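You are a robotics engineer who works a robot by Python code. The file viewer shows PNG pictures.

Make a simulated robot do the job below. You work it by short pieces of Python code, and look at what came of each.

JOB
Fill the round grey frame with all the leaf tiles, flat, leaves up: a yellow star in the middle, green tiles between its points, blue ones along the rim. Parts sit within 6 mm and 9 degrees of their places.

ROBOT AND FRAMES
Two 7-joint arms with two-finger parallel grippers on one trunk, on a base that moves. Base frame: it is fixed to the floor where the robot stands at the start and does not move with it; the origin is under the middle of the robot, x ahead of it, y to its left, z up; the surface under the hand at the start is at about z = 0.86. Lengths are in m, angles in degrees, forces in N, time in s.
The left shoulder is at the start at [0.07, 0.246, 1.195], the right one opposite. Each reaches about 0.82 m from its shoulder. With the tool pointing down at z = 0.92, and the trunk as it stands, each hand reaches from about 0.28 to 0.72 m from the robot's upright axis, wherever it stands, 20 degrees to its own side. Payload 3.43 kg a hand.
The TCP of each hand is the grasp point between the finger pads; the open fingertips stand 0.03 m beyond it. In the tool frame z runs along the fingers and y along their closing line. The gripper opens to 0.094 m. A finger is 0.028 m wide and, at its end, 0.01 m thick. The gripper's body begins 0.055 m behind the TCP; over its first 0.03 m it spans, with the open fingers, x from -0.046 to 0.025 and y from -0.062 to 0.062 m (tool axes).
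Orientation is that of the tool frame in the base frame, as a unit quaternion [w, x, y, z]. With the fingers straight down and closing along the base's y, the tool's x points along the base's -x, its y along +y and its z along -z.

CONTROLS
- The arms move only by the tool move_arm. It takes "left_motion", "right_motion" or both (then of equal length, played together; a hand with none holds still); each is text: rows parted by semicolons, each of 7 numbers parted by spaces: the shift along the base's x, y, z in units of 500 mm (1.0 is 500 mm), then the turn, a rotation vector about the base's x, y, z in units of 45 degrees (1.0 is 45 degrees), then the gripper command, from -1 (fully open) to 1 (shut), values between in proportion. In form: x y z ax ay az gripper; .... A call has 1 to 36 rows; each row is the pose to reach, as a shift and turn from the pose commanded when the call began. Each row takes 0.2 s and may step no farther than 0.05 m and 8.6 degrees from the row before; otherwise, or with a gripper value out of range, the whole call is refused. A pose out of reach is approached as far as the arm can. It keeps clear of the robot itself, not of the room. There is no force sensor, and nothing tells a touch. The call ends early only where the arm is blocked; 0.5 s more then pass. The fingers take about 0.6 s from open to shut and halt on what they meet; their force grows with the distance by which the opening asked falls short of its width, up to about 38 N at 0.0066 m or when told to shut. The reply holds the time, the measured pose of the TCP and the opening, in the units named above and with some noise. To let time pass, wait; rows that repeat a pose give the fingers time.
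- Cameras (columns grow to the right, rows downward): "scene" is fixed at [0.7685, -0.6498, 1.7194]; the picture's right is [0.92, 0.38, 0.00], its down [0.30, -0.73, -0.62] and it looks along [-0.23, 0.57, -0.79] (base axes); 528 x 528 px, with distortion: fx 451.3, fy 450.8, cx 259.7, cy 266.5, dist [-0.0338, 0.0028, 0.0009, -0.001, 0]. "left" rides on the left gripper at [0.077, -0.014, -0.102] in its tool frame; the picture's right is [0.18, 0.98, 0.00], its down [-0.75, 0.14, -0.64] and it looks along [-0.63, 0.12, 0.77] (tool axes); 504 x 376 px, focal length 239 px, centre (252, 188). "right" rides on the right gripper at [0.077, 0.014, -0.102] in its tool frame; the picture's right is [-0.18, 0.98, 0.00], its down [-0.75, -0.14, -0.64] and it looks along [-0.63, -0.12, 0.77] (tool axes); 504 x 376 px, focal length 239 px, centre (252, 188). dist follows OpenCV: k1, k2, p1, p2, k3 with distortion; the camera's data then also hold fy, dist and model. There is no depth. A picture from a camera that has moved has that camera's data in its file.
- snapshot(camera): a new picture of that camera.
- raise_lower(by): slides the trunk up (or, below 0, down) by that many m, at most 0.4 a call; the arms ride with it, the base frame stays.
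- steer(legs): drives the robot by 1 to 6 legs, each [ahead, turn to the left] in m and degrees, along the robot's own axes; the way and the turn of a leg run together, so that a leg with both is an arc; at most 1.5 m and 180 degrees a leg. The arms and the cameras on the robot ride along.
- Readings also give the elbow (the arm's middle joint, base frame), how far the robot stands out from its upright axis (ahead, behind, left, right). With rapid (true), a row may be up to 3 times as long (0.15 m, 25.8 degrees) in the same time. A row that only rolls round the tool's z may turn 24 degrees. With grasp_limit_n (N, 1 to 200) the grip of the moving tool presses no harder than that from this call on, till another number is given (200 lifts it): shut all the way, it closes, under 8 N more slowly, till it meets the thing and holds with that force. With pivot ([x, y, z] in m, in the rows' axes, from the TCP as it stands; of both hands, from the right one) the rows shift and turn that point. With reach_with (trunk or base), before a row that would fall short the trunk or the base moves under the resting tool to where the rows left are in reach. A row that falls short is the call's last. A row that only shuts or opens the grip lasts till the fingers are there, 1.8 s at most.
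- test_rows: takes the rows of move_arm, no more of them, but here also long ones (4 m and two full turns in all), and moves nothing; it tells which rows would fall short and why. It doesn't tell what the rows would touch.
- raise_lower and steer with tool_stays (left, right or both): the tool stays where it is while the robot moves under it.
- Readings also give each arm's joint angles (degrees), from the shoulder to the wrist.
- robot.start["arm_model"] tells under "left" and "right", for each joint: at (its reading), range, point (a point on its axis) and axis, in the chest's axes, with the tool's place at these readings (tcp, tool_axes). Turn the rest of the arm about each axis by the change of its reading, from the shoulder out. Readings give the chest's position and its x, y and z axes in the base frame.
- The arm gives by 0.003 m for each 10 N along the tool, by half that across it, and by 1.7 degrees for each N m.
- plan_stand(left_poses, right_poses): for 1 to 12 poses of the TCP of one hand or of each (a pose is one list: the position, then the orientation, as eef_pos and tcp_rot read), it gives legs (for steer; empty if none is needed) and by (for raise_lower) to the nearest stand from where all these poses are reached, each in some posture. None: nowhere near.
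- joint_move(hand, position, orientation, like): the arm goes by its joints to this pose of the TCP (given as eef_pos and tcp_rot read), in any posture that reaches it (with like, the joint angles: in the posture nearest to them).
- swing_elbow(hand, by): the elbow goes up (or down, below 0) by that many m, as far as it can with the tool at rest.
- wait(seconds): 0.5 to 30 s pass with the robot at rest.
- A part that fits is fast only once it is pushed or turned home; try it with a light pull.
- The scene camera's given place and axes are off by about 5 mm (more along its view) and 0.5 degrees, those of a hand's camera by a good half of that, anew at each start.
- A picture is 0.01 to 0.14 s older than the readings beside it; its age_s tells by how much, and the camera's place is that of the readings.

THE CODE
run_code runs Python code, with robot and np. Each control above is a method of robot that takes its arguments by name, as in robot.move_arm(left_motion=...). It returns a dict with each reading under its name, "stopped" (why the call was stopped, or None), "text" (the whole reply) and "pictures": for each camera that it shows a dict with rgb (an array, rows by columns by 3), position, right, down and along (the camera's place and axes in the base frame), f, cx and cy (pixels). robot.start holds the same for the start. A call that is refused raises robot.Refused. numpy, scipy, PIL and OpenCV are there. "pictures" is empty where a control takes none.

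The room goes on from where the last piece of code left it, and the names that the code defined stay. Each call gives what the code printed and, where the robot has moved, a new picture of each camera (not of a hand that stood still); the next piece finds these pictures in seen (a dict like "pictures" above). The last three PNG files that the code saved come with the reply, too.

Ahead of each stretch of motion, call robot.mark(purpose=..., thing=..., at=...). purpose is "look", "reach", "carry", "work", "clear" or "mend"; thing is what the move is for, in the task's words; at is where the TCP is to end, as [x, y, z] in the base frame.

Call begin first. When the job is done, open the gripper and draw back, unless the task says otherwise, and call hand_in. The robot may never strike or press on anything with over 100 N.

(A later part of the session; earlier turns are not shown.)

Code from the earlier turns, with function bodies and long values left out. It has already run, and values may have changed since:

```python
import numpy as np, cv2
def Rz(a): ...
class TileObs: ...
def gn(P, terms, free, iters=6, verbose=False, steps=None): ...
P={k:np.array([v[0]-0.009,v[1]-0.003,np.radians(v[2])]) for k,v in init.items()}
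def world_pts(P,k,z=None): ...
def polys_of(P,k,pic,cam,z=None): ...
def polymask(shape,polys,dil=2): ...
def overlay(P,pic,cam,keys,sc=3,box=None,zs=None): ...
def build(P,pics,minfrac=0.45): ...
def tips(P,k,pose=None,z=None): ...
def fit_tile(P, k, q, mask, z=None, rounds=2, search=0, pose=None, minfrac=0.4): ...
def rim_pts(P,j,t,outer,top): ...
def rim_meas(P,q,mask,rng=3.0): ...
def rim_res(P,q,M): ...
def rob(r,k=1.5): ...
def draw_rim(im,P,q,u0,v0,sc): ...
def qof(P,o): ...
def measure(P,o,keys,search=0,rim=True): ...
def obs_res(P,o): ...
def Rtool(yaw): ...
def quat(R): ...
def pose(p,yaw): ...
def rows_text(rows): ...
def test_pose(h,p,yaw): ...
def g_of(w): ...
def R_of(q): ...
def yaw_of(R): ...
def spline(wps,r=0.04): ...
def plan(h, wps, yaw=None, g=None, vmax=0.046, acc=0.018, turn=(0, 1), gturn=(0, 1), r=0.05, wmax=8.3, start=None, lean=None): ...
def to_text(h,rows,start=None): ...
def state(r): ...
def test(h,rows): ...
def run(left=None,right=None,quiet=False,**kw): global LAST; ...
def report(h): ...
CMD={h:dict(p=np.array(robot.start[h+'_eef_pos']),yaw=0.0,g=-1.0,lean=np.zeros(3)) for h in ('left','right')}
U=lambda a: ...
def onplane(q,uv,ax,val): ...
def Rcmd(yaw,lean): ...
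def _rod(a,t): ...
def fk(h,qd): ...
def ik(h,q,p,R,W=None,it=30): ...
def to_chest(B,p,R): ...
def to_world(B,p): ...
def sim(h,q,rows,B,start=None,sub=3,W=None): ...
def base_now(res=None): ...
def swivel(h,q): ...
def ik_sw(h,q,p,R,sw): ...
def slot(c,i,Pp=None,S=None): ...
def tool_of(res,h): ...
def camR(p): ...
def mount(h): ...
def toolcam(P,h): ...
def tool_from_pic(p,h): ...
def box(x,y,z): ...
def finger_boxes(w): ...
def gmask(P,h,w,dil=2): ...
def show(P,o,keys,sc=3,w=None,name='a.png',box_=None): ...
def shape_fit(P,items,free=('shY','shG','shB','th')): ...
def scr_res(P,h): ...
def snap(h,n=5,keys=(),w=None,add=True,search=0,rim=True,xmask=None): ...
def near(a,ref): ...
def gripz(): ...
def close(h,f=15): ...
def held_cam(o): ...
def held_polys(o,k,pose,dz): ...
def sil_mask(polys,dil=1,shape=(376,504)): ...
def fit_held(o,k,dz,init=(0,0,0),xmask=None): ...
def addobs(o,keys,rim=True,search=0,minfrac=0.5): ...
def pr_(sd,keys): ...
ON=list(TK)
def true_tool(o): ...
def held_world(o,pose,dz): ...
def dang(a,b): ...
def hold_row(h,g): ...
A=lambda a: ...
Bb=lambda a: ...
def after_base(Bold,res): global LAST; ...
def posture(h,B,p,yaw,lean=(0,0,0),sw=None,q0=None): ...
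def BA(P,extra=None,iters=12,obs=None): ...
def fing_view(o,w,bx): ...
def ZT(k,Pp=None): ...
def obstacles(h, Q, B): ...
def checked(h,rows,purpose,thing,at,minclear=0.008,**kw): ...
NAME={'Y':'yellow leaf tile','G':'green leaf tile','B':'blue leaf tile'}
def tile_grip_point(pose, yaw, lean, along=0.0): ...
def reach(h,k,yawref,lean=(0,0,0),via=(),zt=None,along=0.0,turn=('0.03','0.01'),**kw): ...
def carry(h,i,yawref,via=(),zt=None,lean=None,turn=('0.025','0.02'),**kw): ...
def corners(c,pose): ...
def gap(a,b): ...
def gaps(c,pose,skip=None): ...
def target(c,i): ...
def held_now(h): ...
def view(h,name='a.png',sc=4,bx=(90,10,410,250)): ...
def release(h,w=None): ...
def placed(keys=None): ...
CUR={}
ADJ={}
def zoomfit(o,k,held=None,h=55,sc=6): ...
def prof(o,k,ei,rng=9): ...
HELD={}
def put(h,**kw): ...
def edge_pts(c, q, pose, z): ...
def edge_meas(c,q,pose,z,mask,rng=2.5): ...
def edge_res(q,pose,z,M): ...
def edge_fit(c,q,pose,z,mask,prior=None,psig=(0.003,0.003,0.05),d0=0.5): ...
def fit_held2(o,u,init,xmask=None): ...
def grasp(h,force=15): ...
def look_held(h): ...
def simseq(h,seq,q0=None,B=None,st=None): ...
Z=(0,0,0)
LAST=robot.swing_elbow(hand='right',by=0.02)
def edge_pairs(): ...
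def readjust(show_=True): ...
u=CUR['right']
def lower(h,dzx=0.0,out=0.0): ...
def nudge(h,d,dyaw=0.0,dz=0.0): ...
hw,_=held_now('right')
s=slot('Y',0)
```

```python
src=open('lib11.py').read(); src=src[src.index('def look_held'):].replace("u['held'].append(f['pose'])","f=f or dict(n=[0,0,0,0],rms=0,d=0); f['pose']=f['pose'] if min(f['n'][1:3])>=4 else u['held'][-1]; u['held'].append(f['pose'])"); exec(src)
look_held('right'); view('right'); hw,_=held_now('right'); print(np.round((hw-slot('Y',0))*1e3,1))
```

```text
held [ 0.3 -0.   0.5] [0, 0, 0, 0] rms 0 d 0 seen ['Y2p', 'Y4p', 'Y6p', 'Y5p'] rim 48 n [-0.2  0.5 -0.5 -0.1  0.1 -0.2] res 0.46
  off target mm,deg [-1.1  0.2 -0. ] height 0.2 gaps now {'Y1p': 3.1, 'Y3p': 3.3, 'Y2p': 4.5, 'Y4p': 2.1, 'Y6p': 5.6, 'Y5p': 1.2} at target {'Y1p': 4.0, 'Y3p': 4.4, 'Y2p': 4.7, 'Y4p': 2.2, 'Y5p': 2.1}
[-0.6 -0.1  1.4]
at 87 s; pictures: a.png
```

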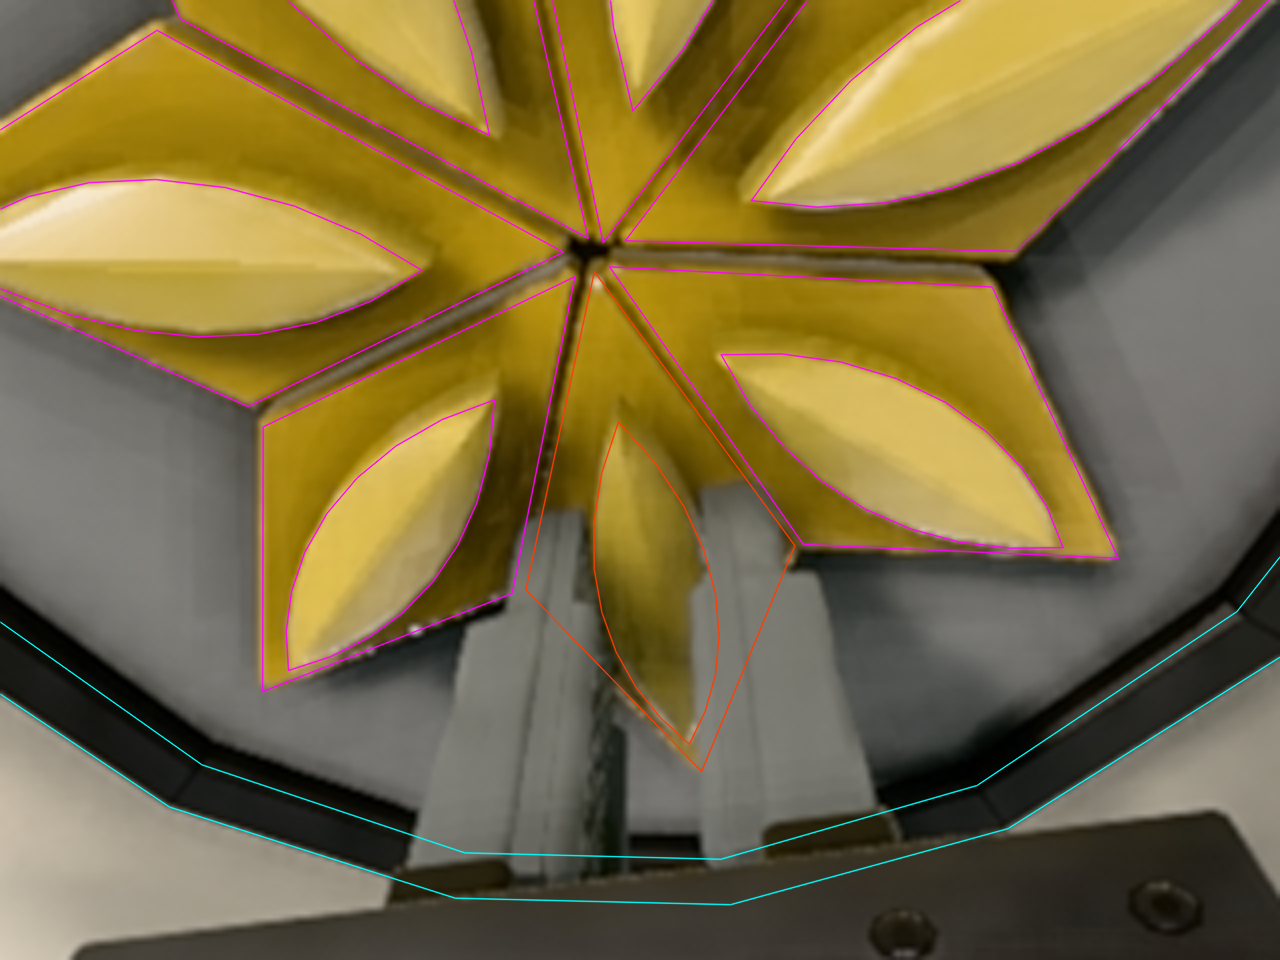

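```python
u=CUR['right']; HELD['Y7p']=('right',held_now('right')[0],CMD['right']['yaw'],np.array(u['held'])); release('right'); placed(); readjust()
for j,(h,hw,yw,hp) in HELD.items(): print(j,'final minus held, along/side mm',np.round((Rz(np.radians(yw))[:2,:2].T@(P[j]-hw)[:2])*1e3,1),round(np.degrees(dang(P[j][2],hw[2])),1))
pr_(BA(P,iters=3),['c_left','c_right','z0','F','fs'])
reach('right','G4',-12,minclear=0.03); grasp('right'); carry('right',1,0,minclear=0.03);
```

```text
Y7p slot 0 off [-0.4  0.3  1.3] {'Y1p': 3.9, 'Y3p': 4.0, 'Y2p': 4.0, 'Y4p': 1.9, 'Y5p': 0.8}
   Y1p slot 3 off [0.6 0.7 0.3] {'Y3p': 1.8, 'Y2p': 5.4, 'Y4p': 4.7, 'Y6p': 1.7, 'Y5p': 2.9, 'Y7p': 3.9}
   Y3p slot 4 off [0.2 0.4 1. ] {'Y1p': 1.8, 'Y2p': 2.3, 'Y4p': 5.2, 'Y6p': 4.7, 'Y5p': 3.4, 'Y7p': 4.0}
   Y2p slot 5 off [-0.3 -1.3  0.3] {'Y1p': 5.4, 'Y3p': 2.3, 'Y4p': 3.5, 'Y6p': 5.5, 'Y5p': 4.2, 'Y7p': 4.0}
   Y4p slot 6 off [ 0.9 -0.6  0.3] {'Y1p': 4.7, 'Y3p': 5.2, 'Y2p': 3.5, 'Y6p': 5.5, 'Y5p': 4.6, 'Y7p': 1.9}
   Y6p slot 2 off [-1.5  1.9  0.7] {'Y1p': 1.7, 'Y3p': 4.7, 'Y2p': 5.5, 'Y4p': 5.5, 'Y5p': 3.3}
   Y5p slot 1 off [ 0.6 -0.1 -0.7] {'Y1p': 2.9, 'Y3p': 3.4, 'Y2p': 4.2, 'Y4p': 4.6, 'Y6p': 3.3, 'Y7p': 0.8}
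   Y7p slot 0 off [-0.4  0.3  1.3] {'Y1p': 3.9, 'Y3p': 4.0, 'Y2p': 4.0, 'Y4p': 1.9, 'Y5p': 0.8}
  smallest gap to come 1.7 mm; largest shift 1.3 mm
Y2p final minus held, along/side mm [0.4 0.5] 0.6
Y4p final minus held, along/side mm [-0.3  0.4] 0.1
Y6p final minus held, along/side mm [1.1 0.4] 0.3
Y5p final minus held, along/side mm [0.1 0.2] -0.3
Y7p final minus held, along/side mm [0.4 0.3] 1.2
   c_left [ 2.  -1.2 -4.4 -0.2  0.6 -1.1] [0.2 1.2 1.4 1.1 0.9 0.8]
   c_right [-1.6 -1.6 -5.7  2.   2.2 -5. ] [0.2 1.2 1.4 0.8 0.7 0.7]
   z0 [860.] [1.8]
   F [514.4  20.  226.5] [0.2 0.2 1.5]
   fs [124.7 140.3  14.4   7.3  16.1] [0.1 0.1 0.2 0.1 0.2]
reach 10 rows; sim end [144.  41. -34.  85.   4. -50.  25.] clear wall,counter,glass [0.329, 0.153, 0.2] 
right t 90.5 pos [0.8013, -0.1616, 0.9342] err mm [-0.2 -1.3  0.5] deg [-0.09  0.24 -0.18] w 0.038 
   q [144.4, 41.4, -34.4, 85.9, 3.1, -49.7, 26.2] elbow [0.5543, -0.1632, 1.3522] out [0.441, 0.272, 0.31, 0.686] chest [0.0839, 0.0007, 1.1972]
  seen ['G4', 'B7'] moved mm [ 0.  0. -0.] n [-0.1 -0.1  0.   0.1 -0.1  0. ]
  correction mm [  1.4   0.3 -34. ] deg 0.1 true z - cmd 0.5
  before closing: colour [-0.9  0.3  0. ] edges [-0.2 -0.4  0.5] [6, 8, 8, 6] -0.19 expected [0. 0. 0.]
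right t 93.2 pos [0.8018, -0.1593, 0.9] err mm [-1.1  0.7  0.3] deg [-0.09  0.24 -0.27] w 0.0232 
   q [138.5, 44.1, -30.8, 83.4, 2.3, -46.4, 25.2] elbow [0.5679, -0.1631, 1.3275] out [0.443, 0.272, 0.31, 0.687] chest [0.0837, 0.0007, 1.1972]
  held [-0.3 -0.4  0.6] [2, 11, 9, 4] rms 0.95 d 0.24
carry 13 rows; sim end [149.  -3.   1. 130.  11. -22.  49.] clear wall,counter,glass [0.25, 0.153, 0.2] 
right t 96.4 pos [0.5153, 0.1091, 0.933] err mm [ 0.3 -0.6  0.2] deg [-0.23  0.34 -0.09] w 0.0232 
   q [149.0, -3.6, 1.5, 130.2, 12.6, -22.2, 48.6] elbow [0.4189, 0.0162, 1.4325] out [0.431, 0.272, 0.311, 0.309] chest [0.0835, 0.0008, 1.1977]
  held [-0.9 -0.2  0.5] [2, 11, 9, 4] rms 0.56 d 0.98 seen ['Y1p', 'Y3p', 'Y2p', 'Y4p', 'Y6p'] rim 28 n [ 0.8 -0.4 -0.   0.5  0.1 -0.1] res 0.84
  off target mm,deg [-1.   0.2 -0.1] height 17.5 gaps now {'Y6p': 1.4, 'Y5p': 3.1, 'rim': 2.0} at target {'Y6p': 1.9, 'Y5p': 2.3, 'rim': 2.2}
at 96 s; pictures: scene, right, a.png
```

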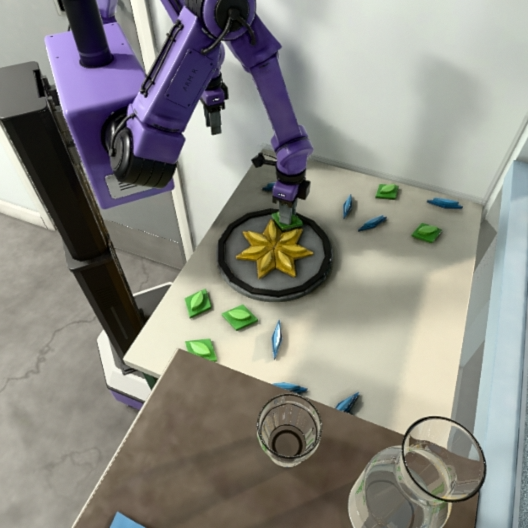

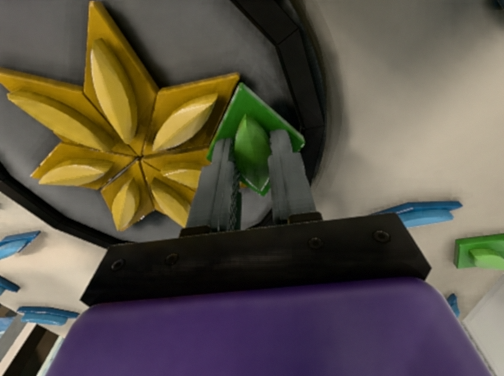

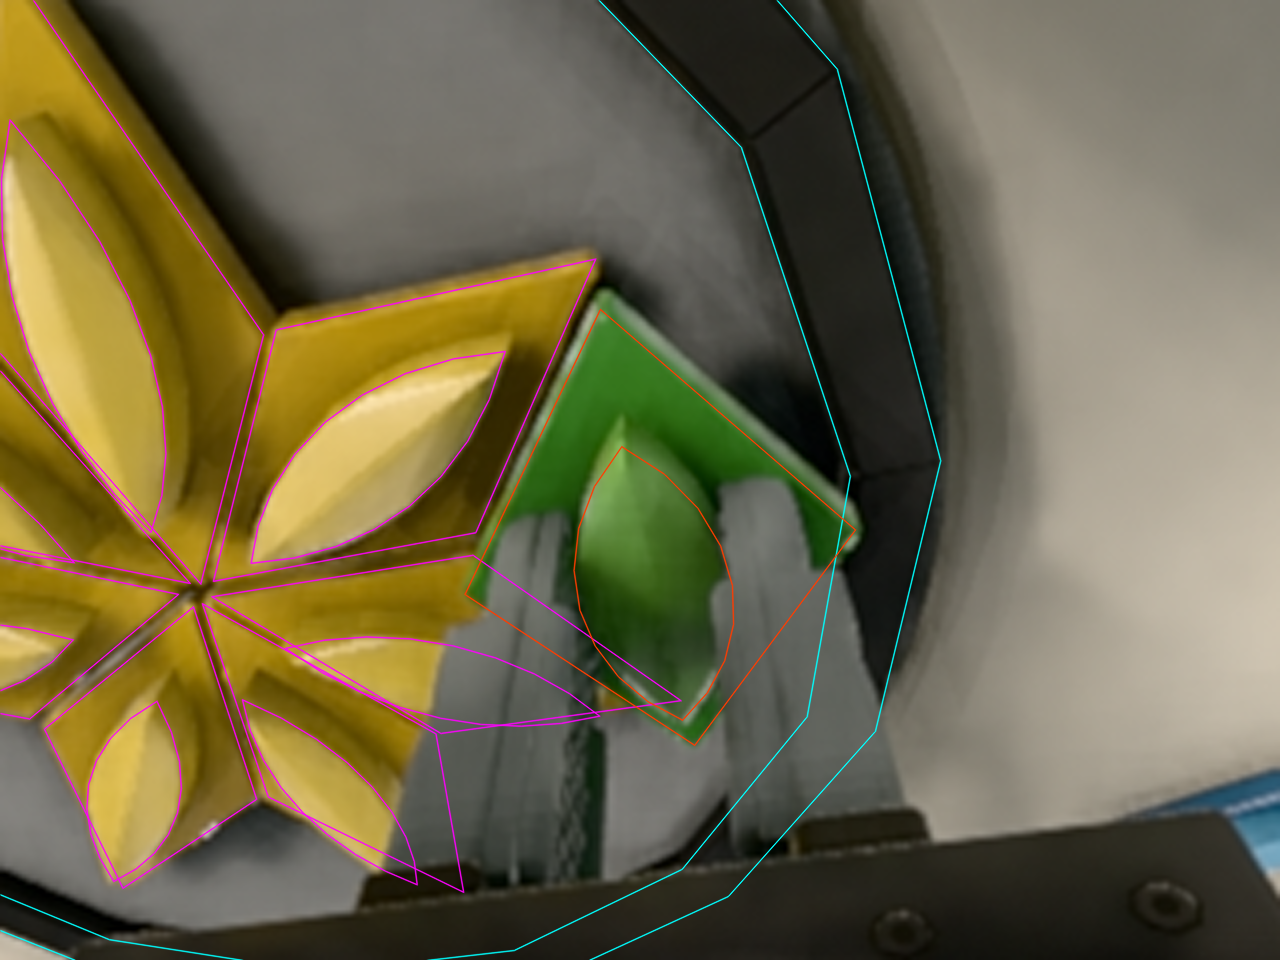

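```python
readjust(); lower('right',dzx=-0.0004)
```

```text
smallest gap to come 1.6 mm; largest shift 1.2 mm
right t 97.7 pos [0.5164, 0.11, 0.9152] err mm [ 0.4  0.6 -0.2] deg [-0.23  0.34 -0.17] w 0.0232 
   q [145.3, -3.4, 1.3, 129.2, 11.9, -19.2, 47.5] elbow [0.4288, 0.0293, 1.4183] out [0.432, 0.272, 0.31, 0.309] chest [0.0838, 0.0009, 1.1977]
  held [-0.8 -0.4  0.8] [2, 11, 9, 4] rms 0.88 d 1.26 seen ['Y1p', 'Y3p', 'Y2p', 'Y4p', 'Y6p'] rim 22 n [-0.5  0.3 -0.6 -0.1 -0.7 -0.7] res 0.97
  off target mm,deg [-0.4 -0.1 -0.1] height 0.4 gaps now {'Y6p': 1.6, 'Y5p': 2.5, 'rim': 2.4} at target {'Y6p': 1.9, 'Y5p': 2.3, 'rim': 2.2}
at 98 s; pictures: scene, right, a.png
```

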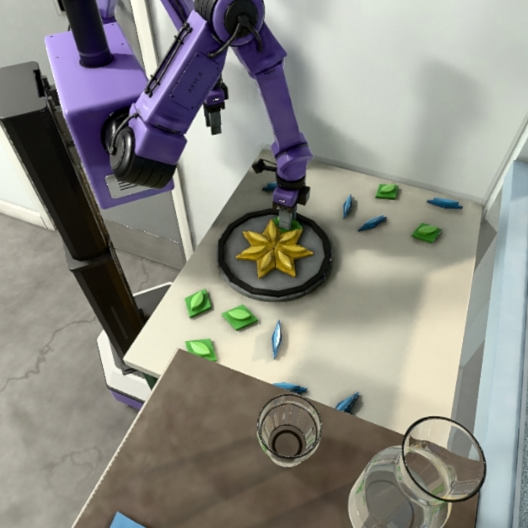

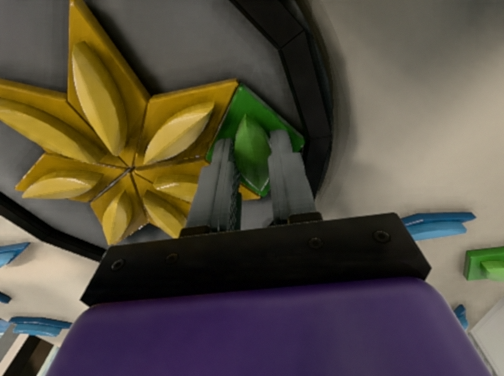

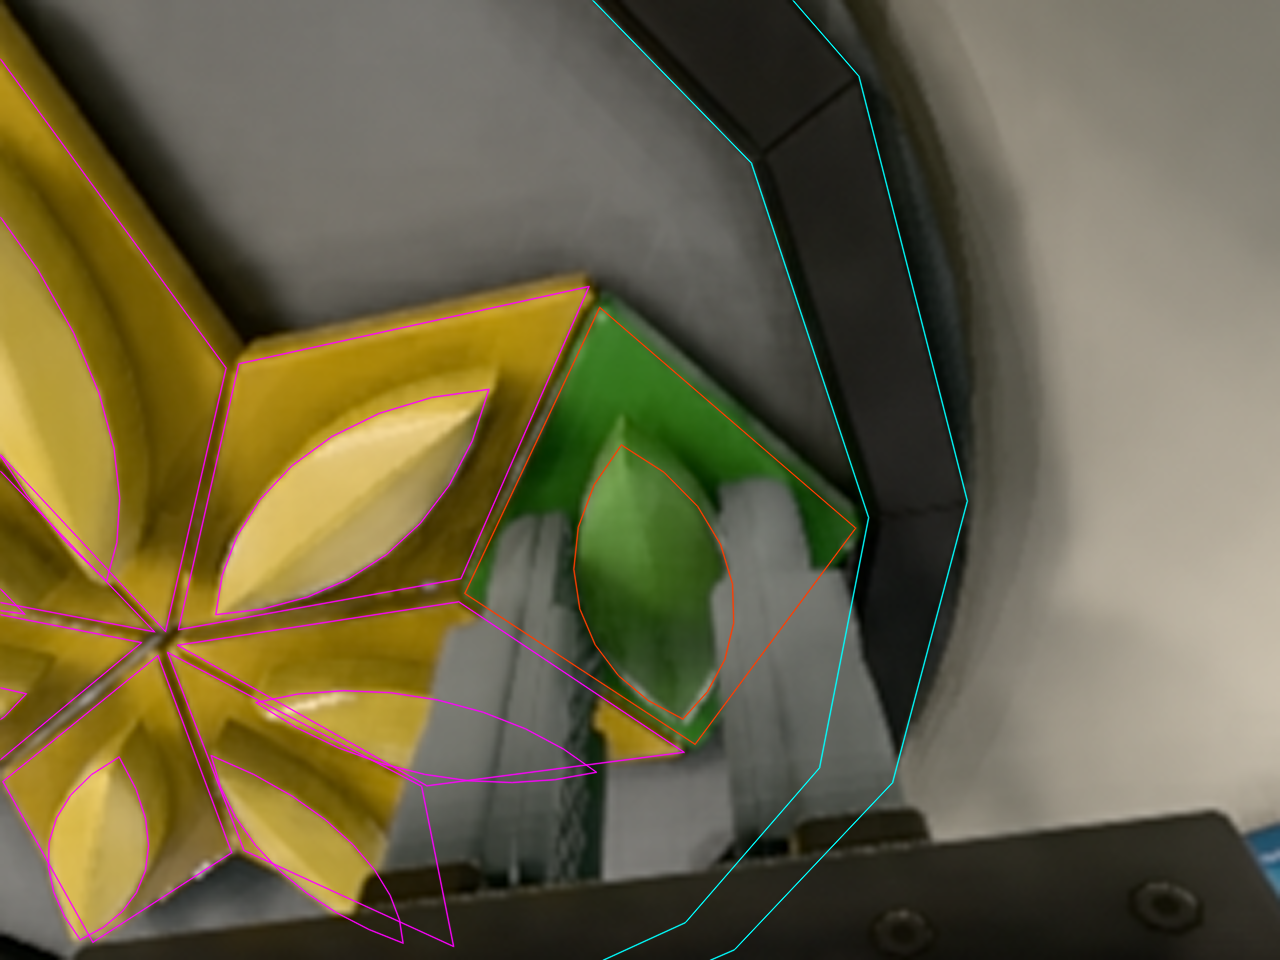

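```python
def note_held(h): u=CUR[h]; HELD[u['k']+'p']=(h,held_now(h)[0],CMD[h]['yaw'],np.array(u['held']))
note_held('right'); release('right')
c=CMD['right']; up=c['p'].copy(); up[2]=0.965
checked('right',plan('right',[up]),'clear','green leaf tile',up)
o=snap('right'); addobs(o,[j for j in ON if j.endswith('p')]); BA(P,iters=4); placed()
B=base_now()
for H in (20,0,-10):
    Bq=B.copy(); Bq[3]=H; print(H,[obstacles(h,[LAST[h+'_joint angles']],Bq) for h in CMD],[to_world(Bq,fk(h,LAST[h+'_joint angles'])[0]) for h in CMD])
show(P,o,[j for j in ON if j.endswith('p')],sc=4,box_=(0,0,380,250));
```

```text
G4p slot 1 off [ 0.5  0.3 -0.2] {'Y6p': 2.1, 'Y5p': 2.6, 'rim': 1.9}
clear 4 rows; sim end [156.  -3.   1. 132.  14. -28.  50.] clear wall,counter,glass [0.251, 0.286, 0.428] 
right t 99.5 pos [0.5141, 0.1096, 0.9652] err mm [-1.9  0.2  0.2] deg [-0.23  0.23 -0.17] w 0.038 
   q [155.4, -3.7, 1.4, 131.5, 14.0, -28.1, 50.2] elbow [0.3984, -0.0016, 1.4477] out [0.431, 0.272, 0.31, 0.309] chest [0.0836, 0.0008, 1.1977]
   Y1p slot 3 off [0.3 1.  0.3] {'Y3p': 1.8, 'Y2p': 5.7, 'Y4p': 5.1, 'Y6p': 1.5, 'Y5p': 3.3, 'Y7p': 4.4}
   Y3p slot 4 off [0.2 0.7 1.1] {'Y1p': 1.8, 'Y2p': 2.5, 'Y4p': 5.5, 'Y6p': 3.8, 'Y5p': 3.6, 'Y7p': 4.4}
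   Y2p slot 5 off [-0.2 -1.3  0.3] {'Y1p': 5.7, 'Y3p': 2.5, 'Y4p': 3.4, 'Y6p': 5.3, 'Y5p': 4.2, 'Y7p': 4.1}
   Y4p slot 6 off [ 1.  -0.6  0.4] {'Y1p': 5.1, 'Y3p': 5.5, 'Y2p': 3.4, 'Y6p': 5.2, 'Y5p': 4.5, 'Y7p': 2.0}
   Y6p slot 2 off [-1.2  1.5  0.8] {'Y1p': 1.5, 'Y3p': 3.8, 'Y2p': 5.3, 'Y4p': 5.2, 'Y5p': 3.0, 'Y7p': 5.9, 'G4p': 2.1}
   Y5p slot 1 off [ 0.7 -0.2 -0.7] {'Y1p': 3.3, 'Y3p': 3.6, 'Y2p': 4.2, 'Y4p': 4.5, 'Y6p': 3.0, 'Y7p': 0.8, 'G4p': 2.7}
   Y7p slot 0 off [-0.3  0.2  1.4] {'Y1p': 4.4, 'Y3p': 4.4, 'Y2p': 4.1, 'Y4p': 2.0, 'Y6p': 5.9, 'Y5p': 0.8}
   G4p slot 1 off [ 0.5  0.4 -0.4] {'Y6p': 2.1, 'Y5p': 2.7, 'rim': 1.8}
20 [(np.float64(0.066), np.float64(0.552), np.float64(0.666)), (np.float64(0.437), np.float64(0.217), np.float64(0.311))] [array([0.3366, 0.2093, 0.9984]), array([ 0.5191, -0.0887,  0.9645])]
0 [(np.float64(0.111), np.float64(0.436), np.float64(0.548)), (np.float64(0.558), np.float64(0.079), np.float64(0.239))] [array([0.3926, 0.1102, 0.9984]), array([ 0.4622, -0.2323,  0.9645])]
-10 [(np.float64(0.127), np.float64(0.373), np.float64(0.491)), (np.float64(0.605), np.float64(0.061), np.float64(0.24))] [array([0.4069, 0.0549, 0.9984]), array([ 0.416 , -0.2945,  0.9645])]
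at 99 s; pictures: scene, right, a.png
```

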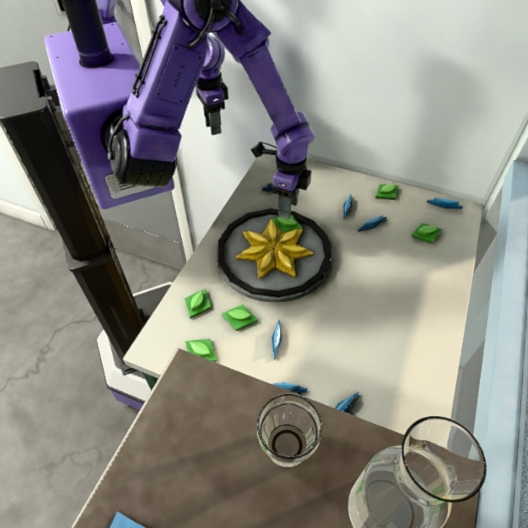

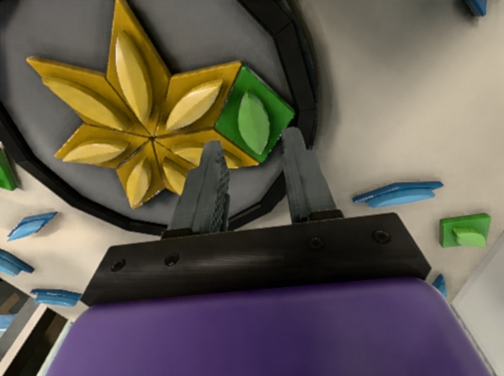

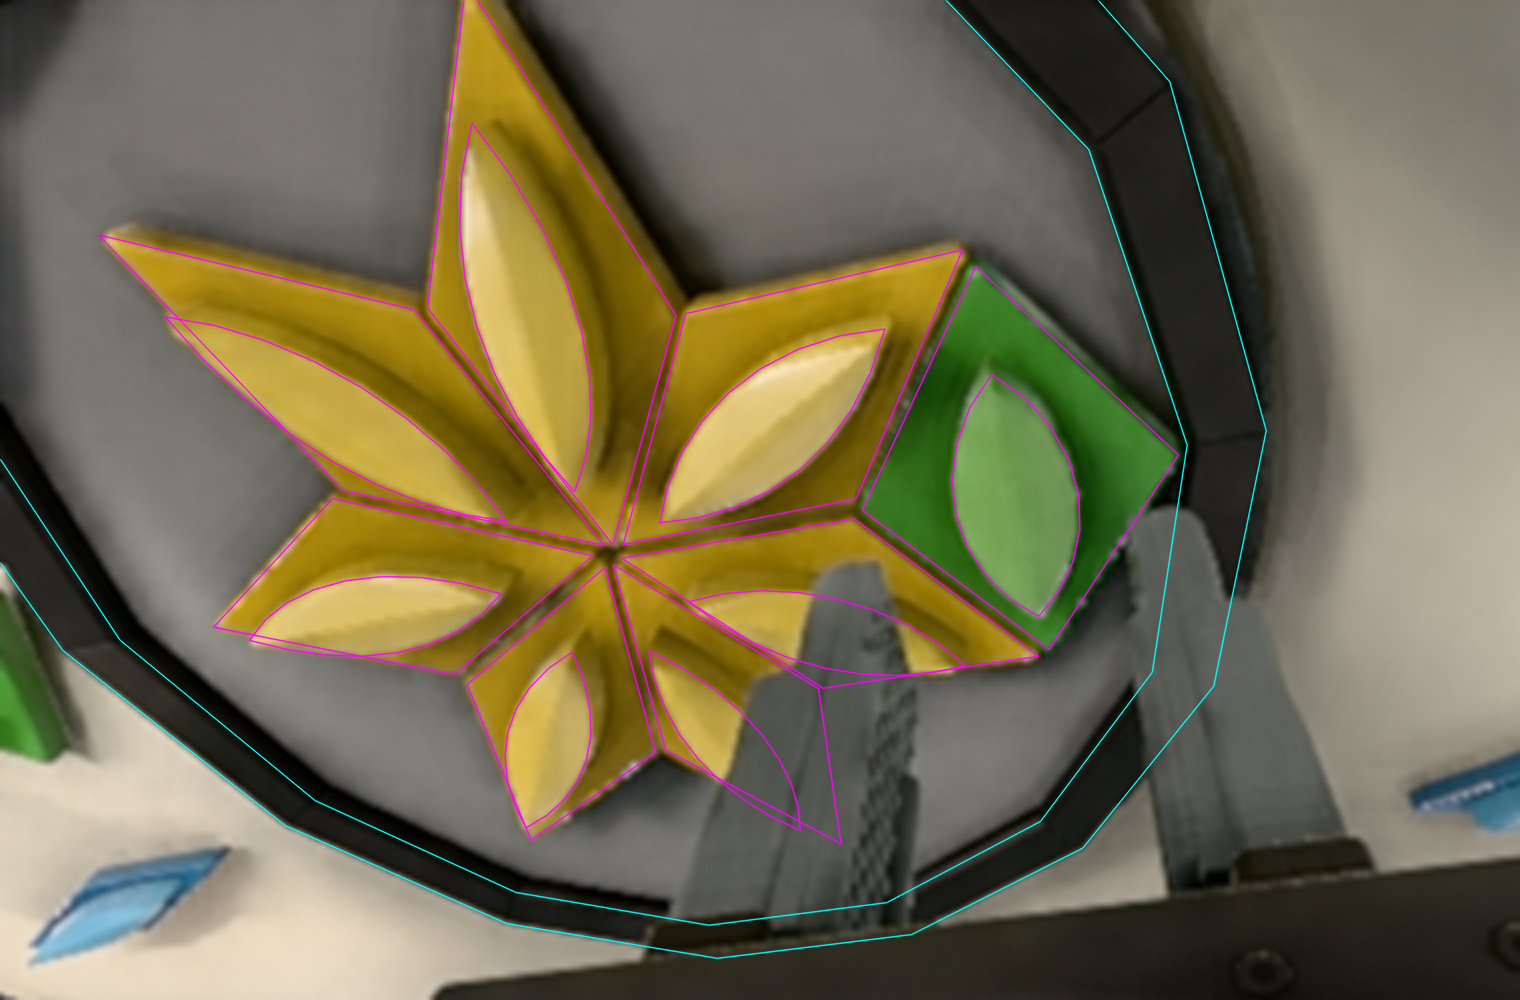

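```python
Bold=base_now(); robot.mark(purpose='reach',thing='green leaf tile',at=[*map(float,P['G1'][:2]),0.90])
res=robot.steer(legs=[[0,-56]]); after_base(Bold,res)
for h in CMD: report(h)
B=base_now()
print('right'); simseq('right',[('G1',P['G1'][:2],.9,-88,Z),('g3',slot('G',3)[:2],.915,-77,Z),('G3',P['G3'][:2],.9,-10,Z),('g4',slot('G',4)[:2],.915,-26,Z),('G2',P['G2'][:2],.9,12,Z),('g2',slot('G',2)[:2],.915,51,Z)])
for wp in ([0.52,0.25,1.0],[0.58,0.24,1.0]):
    rows=plan('left',[wp],yaw=CMD['left']['yaw']+25); Q,E,er=sim('left',LAST['left_joint angles'],rows,B); print(np.round(Q[-1]),E[-1],obstacles('left',Q,B),swivel('left',Q[-1]))
```

```text
stopped None base [0.0864, -0.0015, -10.2] chest [  0.0833   0.001    1.1977 -10.0491] out [0.431, 0.272, 0.311, 0.309]
left pred [0.4058 0.054  1.    ] reading [ 2.8 -0.7 -1.7] camera [ 1.2 -0.8 -2.4] [-0.09  0.24 -0.01] [-0.04  0.22  0.07]
right pred [ 0.4156 -0.2962  0.965 ] reading [0.2 1.1 0.6] camera [-0.7  0.9  0.1] [ 0.22  0.4  -0.15] [ 0.07  0.35 -0.22]
left t 102.5 pos [0.4086, 0.0533, 0.9983] err mm [ 1.4 -0.2 -1.7] deg [-0.09  0.24 -0.03] w 0.0333 
   q [164.1, 0.3, 30.5, 139.2, -8.9, -32.8, 53.5] elbow [0.2959, 0.198, 1.469] out [0.431, 0.272, 0.311, 0.309] chest [0.0833, 0.001, 1.1977]
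right t 102.5 pos [0.4158, -0.2951, 0.9656] err mm [0.4 0.4 0.6] deg [ 0.22  0.4  -0.02] w 0.038 
   q [155.6, -3.7, 1.4, 131.6, 14.0, -28.3, 50.2] elbow [0.2576, -0.2578, 1.4486] out [0.431, 0.272, 0.311, 0.309] chest [0.0833, 0.001, 1.1977]
right
   G1 [147. -21.  17. 129.  35. -18.  79.] elbow [ 0.295 -0.171  1.406] sw 8 err 0.0 q3 129 133 clear [0.486, 0.072, 0.246]
   g3 [139. -23.  42. 108. -16. -35. 144.] elbow [ 0.314 -0.156  1.38 ] sw -13 err 0.0 q3 108 131 clear [0.305, 0.145, 0.306]
   G3 [130.  30.  23. 117. -57. -46.  67.] elbow [ 0.295 -0.426  1.341] sw -38 err 0.0 q3 108 122 clear [0.305, 0.026, 0.199]
   g4 [128.  -6.  40. 106. -37. -45. 100.] elbow [ 0.354 -0.249  1.355] sw -29 err 0.0 q3 106 120 clear [0.41, 0.026, 0.199]
   G2 [119.  18.  38. 106. -53. -53.  57.] elbow [ 0.349 -0.369  1.315] sw -43 err 0.0 q3 106 110 clear [0.41, 0.125, 0.241]
   g2 [113. -16.  58.  92. -47. -64.  48.] elbow [ 0.38  -0.198  1.289] sw -48 err 0.0 q3 92 109 clear [0.278, 0.131, 0.241]
[163.  17.  -9. 129. -15. -39.  43.] [0.3173 0.3    1.4529] (np.float64(0.045), np.float64(0.38), np.float64(0.495)) 13.405510335990128
[154.  18.  -4. 115. -11. -45.  44.] [0.3547 0.295  1.4327] (np.float64(0.05), np.float64(0.379), np.float64(0.493)) 14.154369658649284
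at 102 s; pictures: scene, right, left
```

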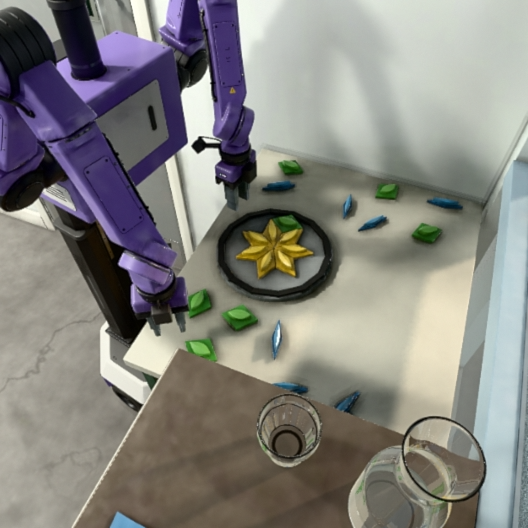

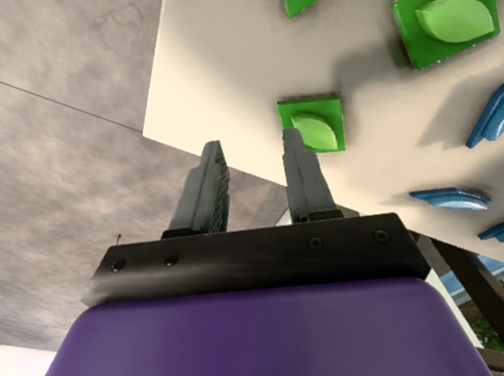

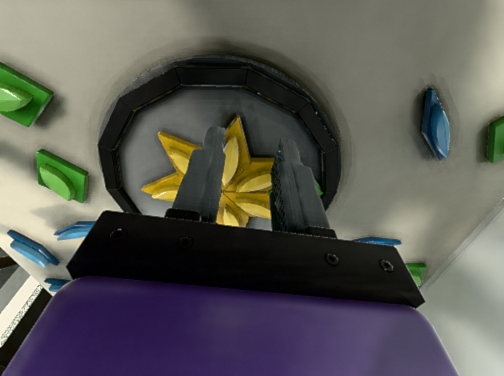

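```python
o=snap('left',6); addobs(o,['Y1p','Y3p','Y2p','G1','G2','B1']); o=snap('right',6); addobs(o,['G3','G2','B6','B5']); BA(P,iters=3)
rl=plan('left',[[0.66,0.17,1.0]],yaw=5); Q,E,er=sim('left',LAST['left_joint angles'],rl,base_now()); print(np.round(Q[-1]),E[-1],obstacles('left',Q,base_now()),test('left',rl))
reach('right','G1',-88,left=rl); grasp('right'); carry('right',3,-77);
```

```text
[140.  14.   8.  94.  -7. -56.  42.] [0.4087 0.2611 1.3932] (np.float64(0.084), np.float64(0.375), np.float64(0.487)) every row is in reach
reach 6 rows; sim end [155. -21.  18. 131.  36. -24.  82.] clear wall,counter,glass [0.486, 0.068, 0.245] 
left t 105.5 pos [0.6615, 0.1711, 0.998] err mm [ 1.5  1.1 -2. ] deg [-0.12  0.22  0.16] w 0.0333 
   q [139.4, 13.6, 7.6, 94.0, -5.5, -56.0, 41.1] elbow [0.4105, 0.2572, 1.3919] out [0.595, 0.272, 0.371, 0.314] chest [0.0833, 0.0007, 1.1971]
right t 105.5 pos [0.4078, -0.1822, 0.9343] err mm [-1.4  0.7  0.7] deg [ 0.24  0.25 -0.18] w 0.038 
   q [153.4, -16.8, 19.1, 130.9, 23.7, -22.6, 91.8] elbow [0.2702, -0.1895, 1.4296] out [0.595, 0.272, 0.371, 0.314] chest [0.0833, 0.0007, 1.1971]
  seen ['G1', 'G2'] moved mm [-0.1 -0.1  0.1] n [ 0.4 -0.5 -0.3  0.4  0.4 -0.1]
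  correction mm [  0.2   0.2 -34. ] deg 0.5 true z - cmd 0.1
  before closing: colour [ 0.2 -0.1 -0.4] edges [ 0.  -0.2 -0.4] [6, 8, 8, 6] 0.39 expected [0. 0. 0.]
right t 108.7 pos [0.4078, -0.1833, 0.8995] err mm [-1.5 -0.7 -0.1] deg [ 0.32  0.17 -0.36] w 0.023 
   q [142.6, -8.9, 20.2, 128.7, -16.7, -16.6, 123.9] elbow [0.311, -0.2355, 1.406] out [0.595, 0.272, 0.371, 0.309] chest [0.0834, 0.0008, 1.1979]
  held [ 0.3  0.2 -0.4] [2, 11, 8, 4] rms 0.48 d 0.43
carry 8 rows; sim end [144. -23.  43. 109. -10. -37. 139.] clear wall,counter,glass [0.305, 0.146, 0.306] 
right t 111.4 pos [0.4281, -0.0001, 0.9342] err mm [ 0.7 -0.6  1.3] deg [0.44 0.38 0.13] w 0.023 
   q [135.7, -15.2, 46.6, 108.6, -28.0, -42.0, 154.4] elbow [0.3299, -0.194, 1.3786] out [0.595, 0.272, 0.374, 0.313] chest [0.0833, 0.0005, 1.1972]
  held [ 0.1 -0.3 -0.6] [2, 11, 9, 4] rms 0.29 d 0.94 seen ['Y1p', 'Y2p', 'Y4p', 'Y6p', 'Y5p', 'Y7p'] rim 17 n [ 0.6  0.5 -1.  -0.4  1.   0.2] res 0.95
  off target mm,deg [-0.1 -0.4 -0. ] height 17.2 gaps now {'Y1p': 3.0, 'Y3p': 1.8, 'rim': 2.5} at target {'Y1p': 2.6, 'Y3p': 1.9, 'rim': 2.7}
at 111 s; pictures: scene, right, left, a.png
```

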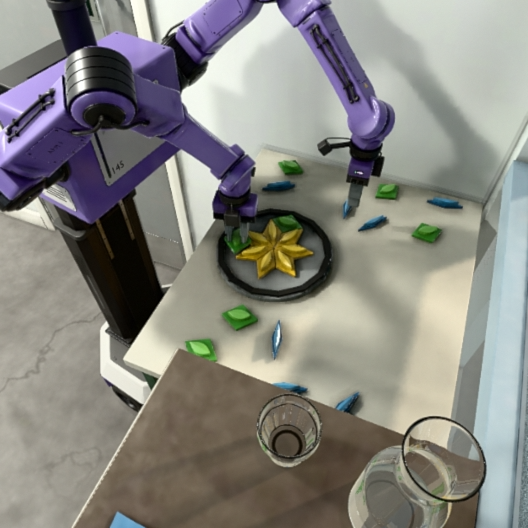

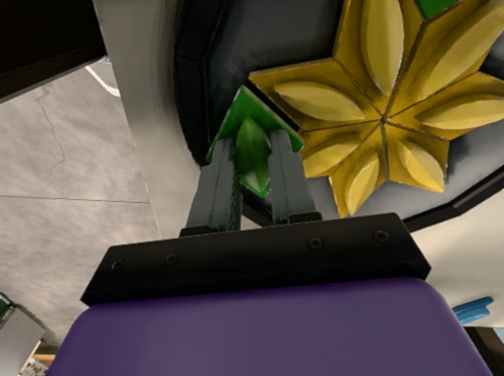

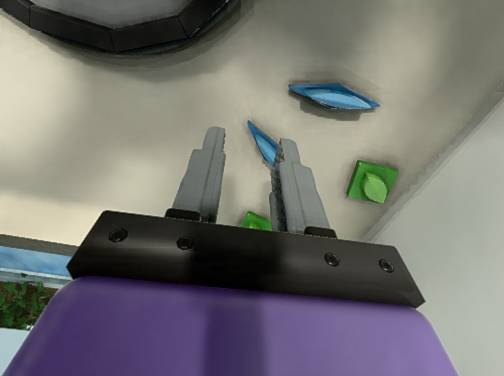

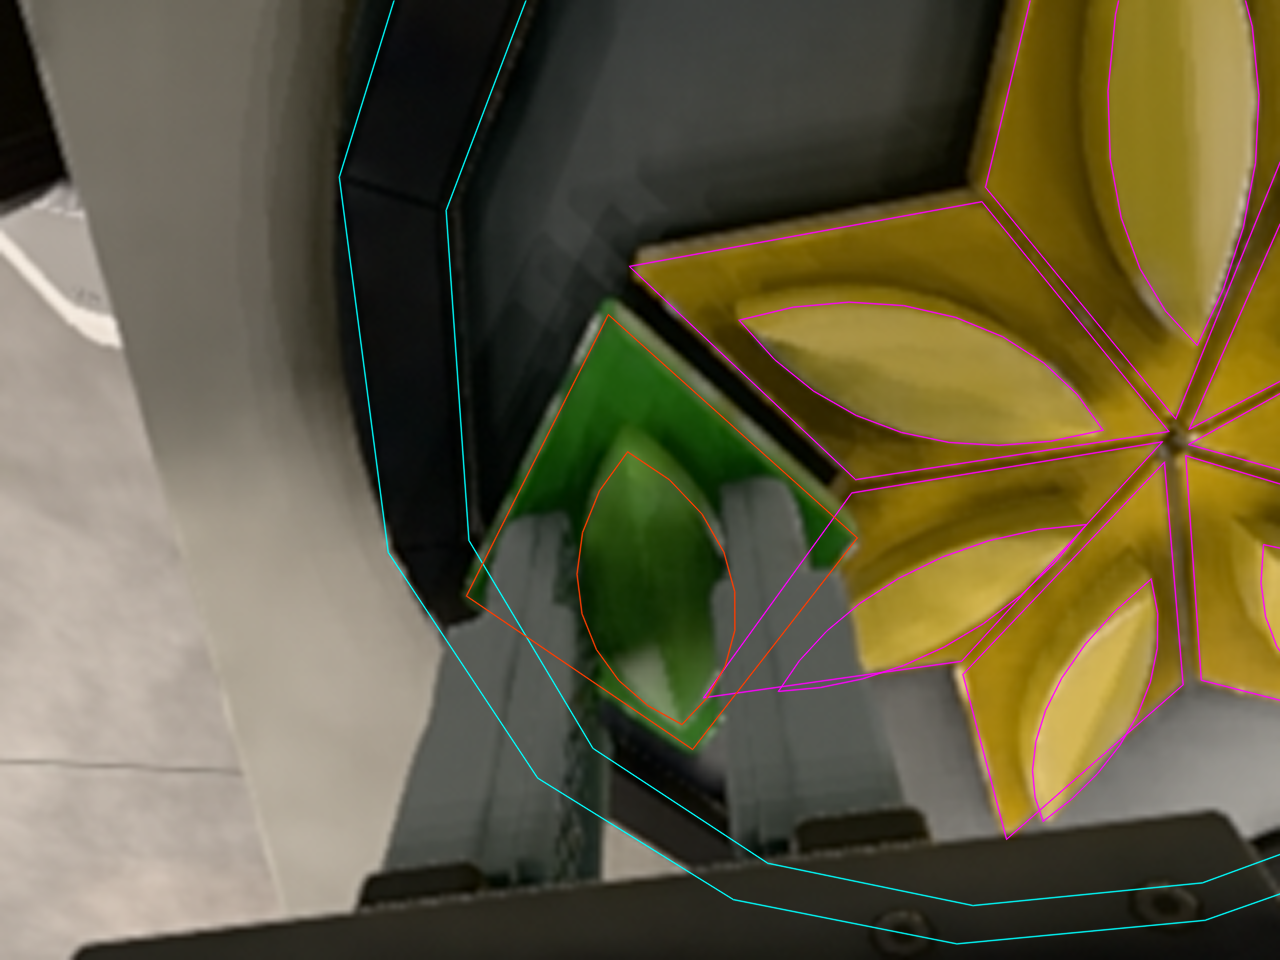

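```python
def put(h,**kw):
    readjust(); kw.setdefault('dzx',-0.0004); lower(h,**kw); u=CUR[h]; hw,zb=held_now(h); s=target(u['k'][0],u['slot']); note_held(h)
    assert np.linalg.norm((hw-s)[:2])<0.0014 and zb-ZT('p')<0.002 and abs(dang(hw[2],s[2]))<0.02,'not seated'
    release(h)
put('right'); reach('right','G3',-10,minclear=0.02); grasp('right'); carry('right',4,-26,minclear=0.02);
```

```text
smallest gap to come 1.6 mm; largest shift 1.1 mm
right t 112.8 pos [0.428, -0.0006, 0.9166] err mm [ 0.6 -1.5  1.1] deg [ 0.44  0.38 -0.06] w 0.023 
   q [132.9, -16.5, 45.4, 107.8, -31.2, -40.3, 156.0] elbow [0.337, -0.1881, 1.367] out [0.595, 0.272, 0.375, 0.314] chest [0.0844, 0.0007, 1.1984]
  held [-0.1  0.1 -0.5] [2, 11, 8, 4] rms 0.73 d 0.72 seen ['Y1p', 'Y2p', 'Y4p', 'Y6p', 'Y5p', 'Y7p'] rim 13 n [-0.1  0.6  0.2 -0.5  0.   0.1] res 0.76
  off target mm,deg [-0.6  1.  -0.1] height 0.6 gaps now {'Y1p': 2.3, 'Y3p': 2.9, 'rim': 2.0} at target {'Y1p': 2.6, 'Y3p': 1.9, 'rim': 2.6}
   G1p slot 3 off [-0.1  0.1  1.1] {'Y1p': 2.8, 'Y3p': 2.4, 'rim': 2.2}
reach 11 rows; sim end [130.  41.  31. 119. -58. -60.  72.] clear wall,counter,glass [0.304, 0.026, 0.199] 
right t 116.1 pos [0.4709, -0.2876, 0.9341] err mm [0.4 0.4 0.4] deg [ 0.03  0.34 -0.31] w 0.0382 
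   q [129.9, 40.9, 30.9, 118.9, -57.7, -60.7, 72.7] elbow [0.2701, -0.4633, 1.3267] out [0.596, 0.272, 0.375, 0.502] chest [0.0846, 0.0007, 1.1981]
  seen ['G2', 'G3'] moved mm [-0.1 -0.1  0. ] n [ 1.   0.5 -0.3 -0.3  0.9  0.4]
  correction mm [  0.   -0.1 -34. ] deg 0.2 true z - cmd 0.2
  before closing: colour [ 0.5  0.7 -0.6] edges [ 0.1  0.4 -0.6] [6, 7, 8, 6] 0.53 expected [0. 0. 0.]
right t 118.6 pos [0.4707, -0.2888, 0.9005] err mm [ 0.2 -0.7  0.9] deg [-0.09  0.35  0.05] w 0.0233 
   q [124.3, 39.2, 30.5, 116.9, -63.2, -56.2, 73.2] elbow [0.2874, -0.4583, 1.3115] out [0.595, 0.272, 0.374, 0.496] chest [0.0846, -0.0002, 1.1997]
  held [ 0.5 -0.3 -0.7] [2, 10, 9, 4] rms 0.75 d 0.5
carry 9 rows; sim end [124.   2.  47. 107. -45. -54. 108.] clear wall,counter,glass [0.411, 0.026, 0.198] 
right t 120.9 pos [0.4743, -0.0596, 0.9336] err mm [-0.5  0.6  0.7] deg [0.16 0.2  0.19] w 0.0233 
   q [124.3, 1.7, 46.9, 107.1, -43.9, -53.8, 107.2] elbow [0.3611, -0.2864, 1.3466] out [0.596, 0.272, 0.374, 0.315] chest [0.0827, -0.0003, 1.1982]
  held [ 0.4 -0.2 -0.4] [2, 11, 9, 4] rms 0.35 d 0.8 seen ['Y1p', 'Y3p', 'Y4p', 'Y6p', 'Y5p', 'Y7p', 'G1p'] rim 25 n [-0.8  0.2 -0.5 -0.1 -0.3 -0.8] res 0.75
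  off target mm,deg [-1.   0.3  0.4] height 17.7 gaps now {'Y3p': 1.9, 'Y2p': 2.7, 'G1p': 2.6, 'rim': 1.6} at target {'Y3p': 2.2, 'Y2p': 1.9, 'G1p': 2.9, 'rim': 2.0}
at 121 s; pictures: scene, right, a.png
```

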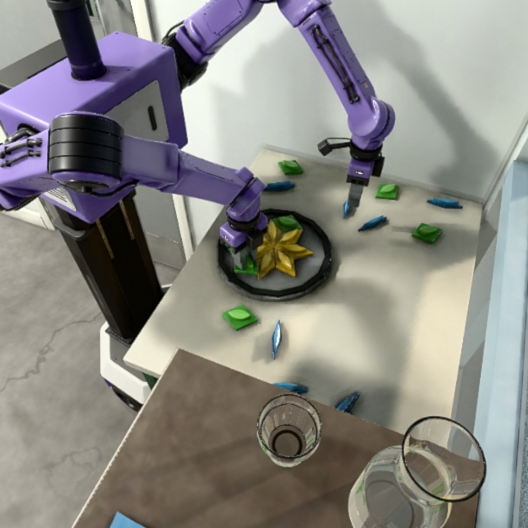

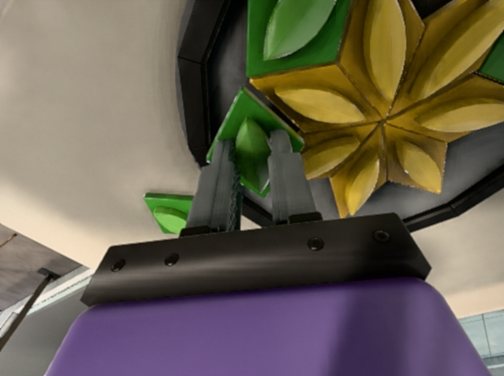

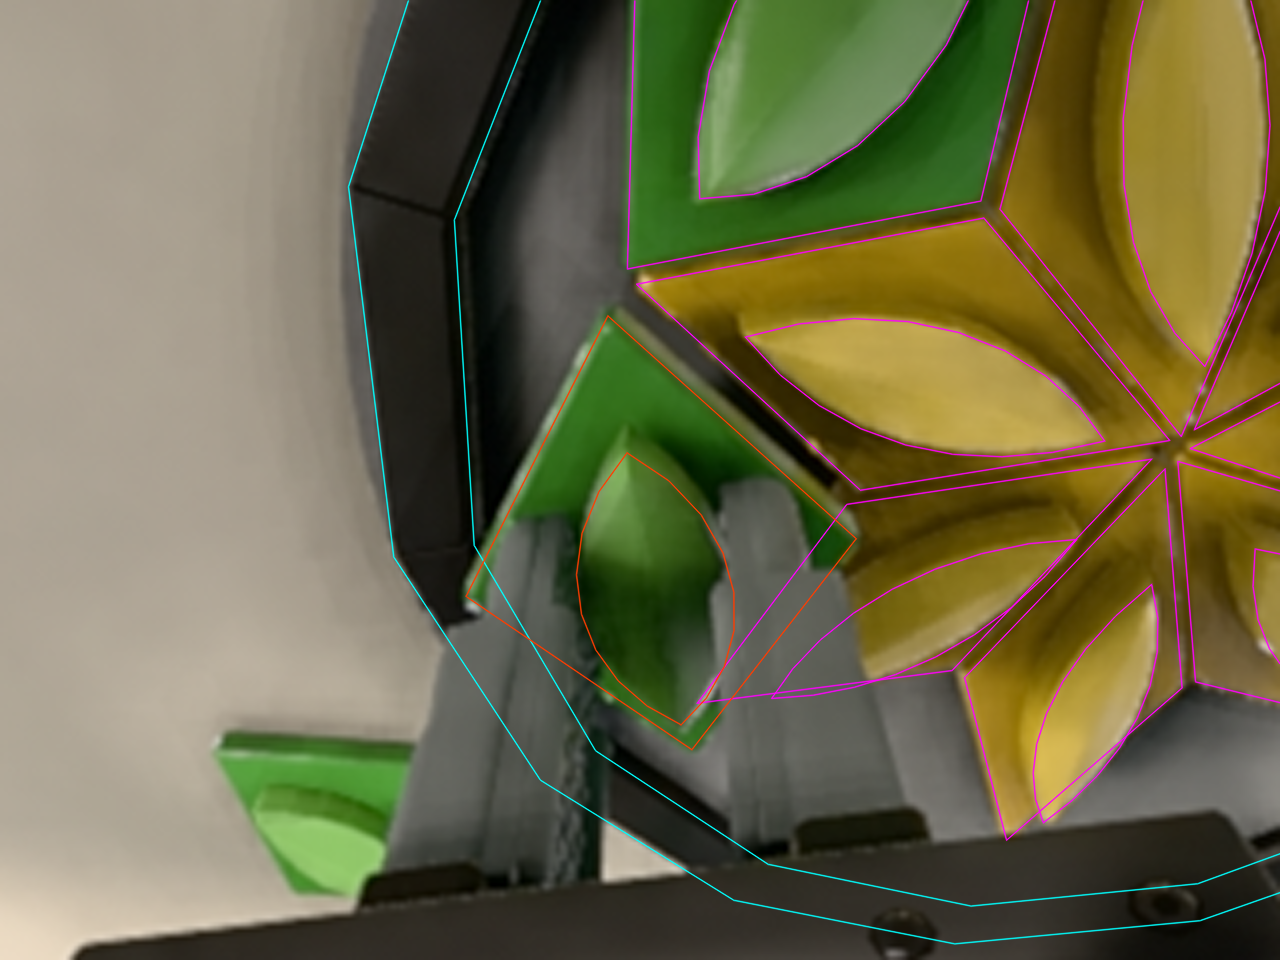

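```python
put('right'); reach('right','G2',12,minclear=0.02); grasp('right'); carry('right',2,51,minclear=0.02);
```

```text
smallest gap to come 1.7 mm; largest shift 1.0 mm
right t 122.3 pos [0.4763, -0.0618, 0.9153] err mm [ 0.5 -1.4 -0.2] deg [-0.04  0.36 -0.  ] w 0.0233 
   q [122.0, 0.7, 45.7, 105.9, -46.1, -52.2, 107.8] elbow [0.3657, -0.2836, 1.3325] out [0.596, 0.272, 0.374, 0.314] chest [0.0828, 0.0001, 1.198]
  held [ 0.3  0.3 -0.4] [2, 11, 8, 4] rms 0.22 d 1.15 seen ['Y1p', 'Y4p', 'Y5p', 'Y7p'] rim 21 n [ 0.8 -0.2  0.  -0.1  0.6  0.2] res 0.68
  off target mm,deg [ 0.5 -0.1 -0. ] height 0.2 gaps now {'Y3p': 2.3, 'Y2p': 1.4, 'G1p': 3.0, 'rim': 2.2} at target {'Y3p': 2.1, 'Y2p': 1.9, 'G1p': 2.8, 'rim': 2.0}
   G3p slot 4 off [0.5 0.1 1.2] {'Y3p': 2.4, 'Y2p': 0.5, 'G1p': 3.4, 'rim': 2.5}
reach 8 rows; sim end [118.  25.  46. 108. -54. -64.  63.] clear wall,counter,glass [0.411, 0.135, 0.241] 
right t 125.0 pos [0.5108, -0.1811, 0.9349] err mm [-1.1  0.2  1.2] deg [-0.38  0.31  0.14] w 0.0383 
   q [117.8, 25.4, 46.8, 108.1, -54.0, -65.4, 63.2] elbow [0.3392, -0.4024, 1.3099] out [0.596, 0.272, 0.374, 0.425] chest [0.0838, 0.0002, 1.1993]
  seen ['G2', 'B5', 'Y2p', 'G3p'] moved mm [-0.  0. -0.] n [ 0.3  0.2  0.1  0.4 -0.1 -0.5]
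  correction mm [  0.2   0.2 -34. ] deg -0.2 true z - cmd 1.3
  before closing: colour [-0.   0.6  0.1] edges [-0.   0.5 -0.2] [6, 8, 8, 6] 0.35 expected [0. 0. 0.]
right t 127.3 pos [0.5122, -0.1812, 0.9009] err mm [ 0.1 -0.1  1.2] deg [-0.62  0.4  -0.32] w 0.0232 
   q [114.1, 23.1, 44.6, 106.1, -57.8, -61.1, 63.4] elbow [0.3475, -0.3945, 1.2906] out [0.595, 0.272, 0.374, 0.414] chest [0.0836, 0.0002, 1.1994]
  held [ 0.4 -0.1 -0.1] [2, 11, 8, 4] rms 0.83 d 0.44
carry 10 rows; sim end [109. -12.  64.  93. -50. -71.  52.] clear wall,counter,glass [0.278, 0.122, 0.241] 
right t 129.8 pos [0.443, 0.0743, 0.9358] err mm [-0.1 -1.2  2.9] deg [-0.57 -0.15 -0.13] w 0.0232 
   q [109.3, -12.1, 64.1, 92.4, -49.9, -72.2, 53.1] elbow [0.3854, -0.214, 1.2795] out [0.596, 0.272, 0.374, 0.311] chest [0.0839, -0.0001, 1.1994]
  held [-0.3 -0.6  0.4] [2, 11, 9, 0] rms 0.55 d 1.02 seen ['Y2p', 'Y4p', 'Y7p', 'G1p'] rim 20 n [-0.1  0.7  0.7 -0.5  0.3 -0.6] res 0.64
  off target mm,deg [ 0.3 -1.6  0.1] height 16.9 gaps now {'Y1p': 0.4, 'Y6p': 1.6, 'G4p': 5.3, 'G1p': 2.2, 'rim': 2.3} at target {'Y1p': 2.1, 'Y6p': 1.8, 'G4p': 4.7, 'G1p': 3.3, 'rim': 1.4}
at 130 s; pictures: scene, right, a.png
```

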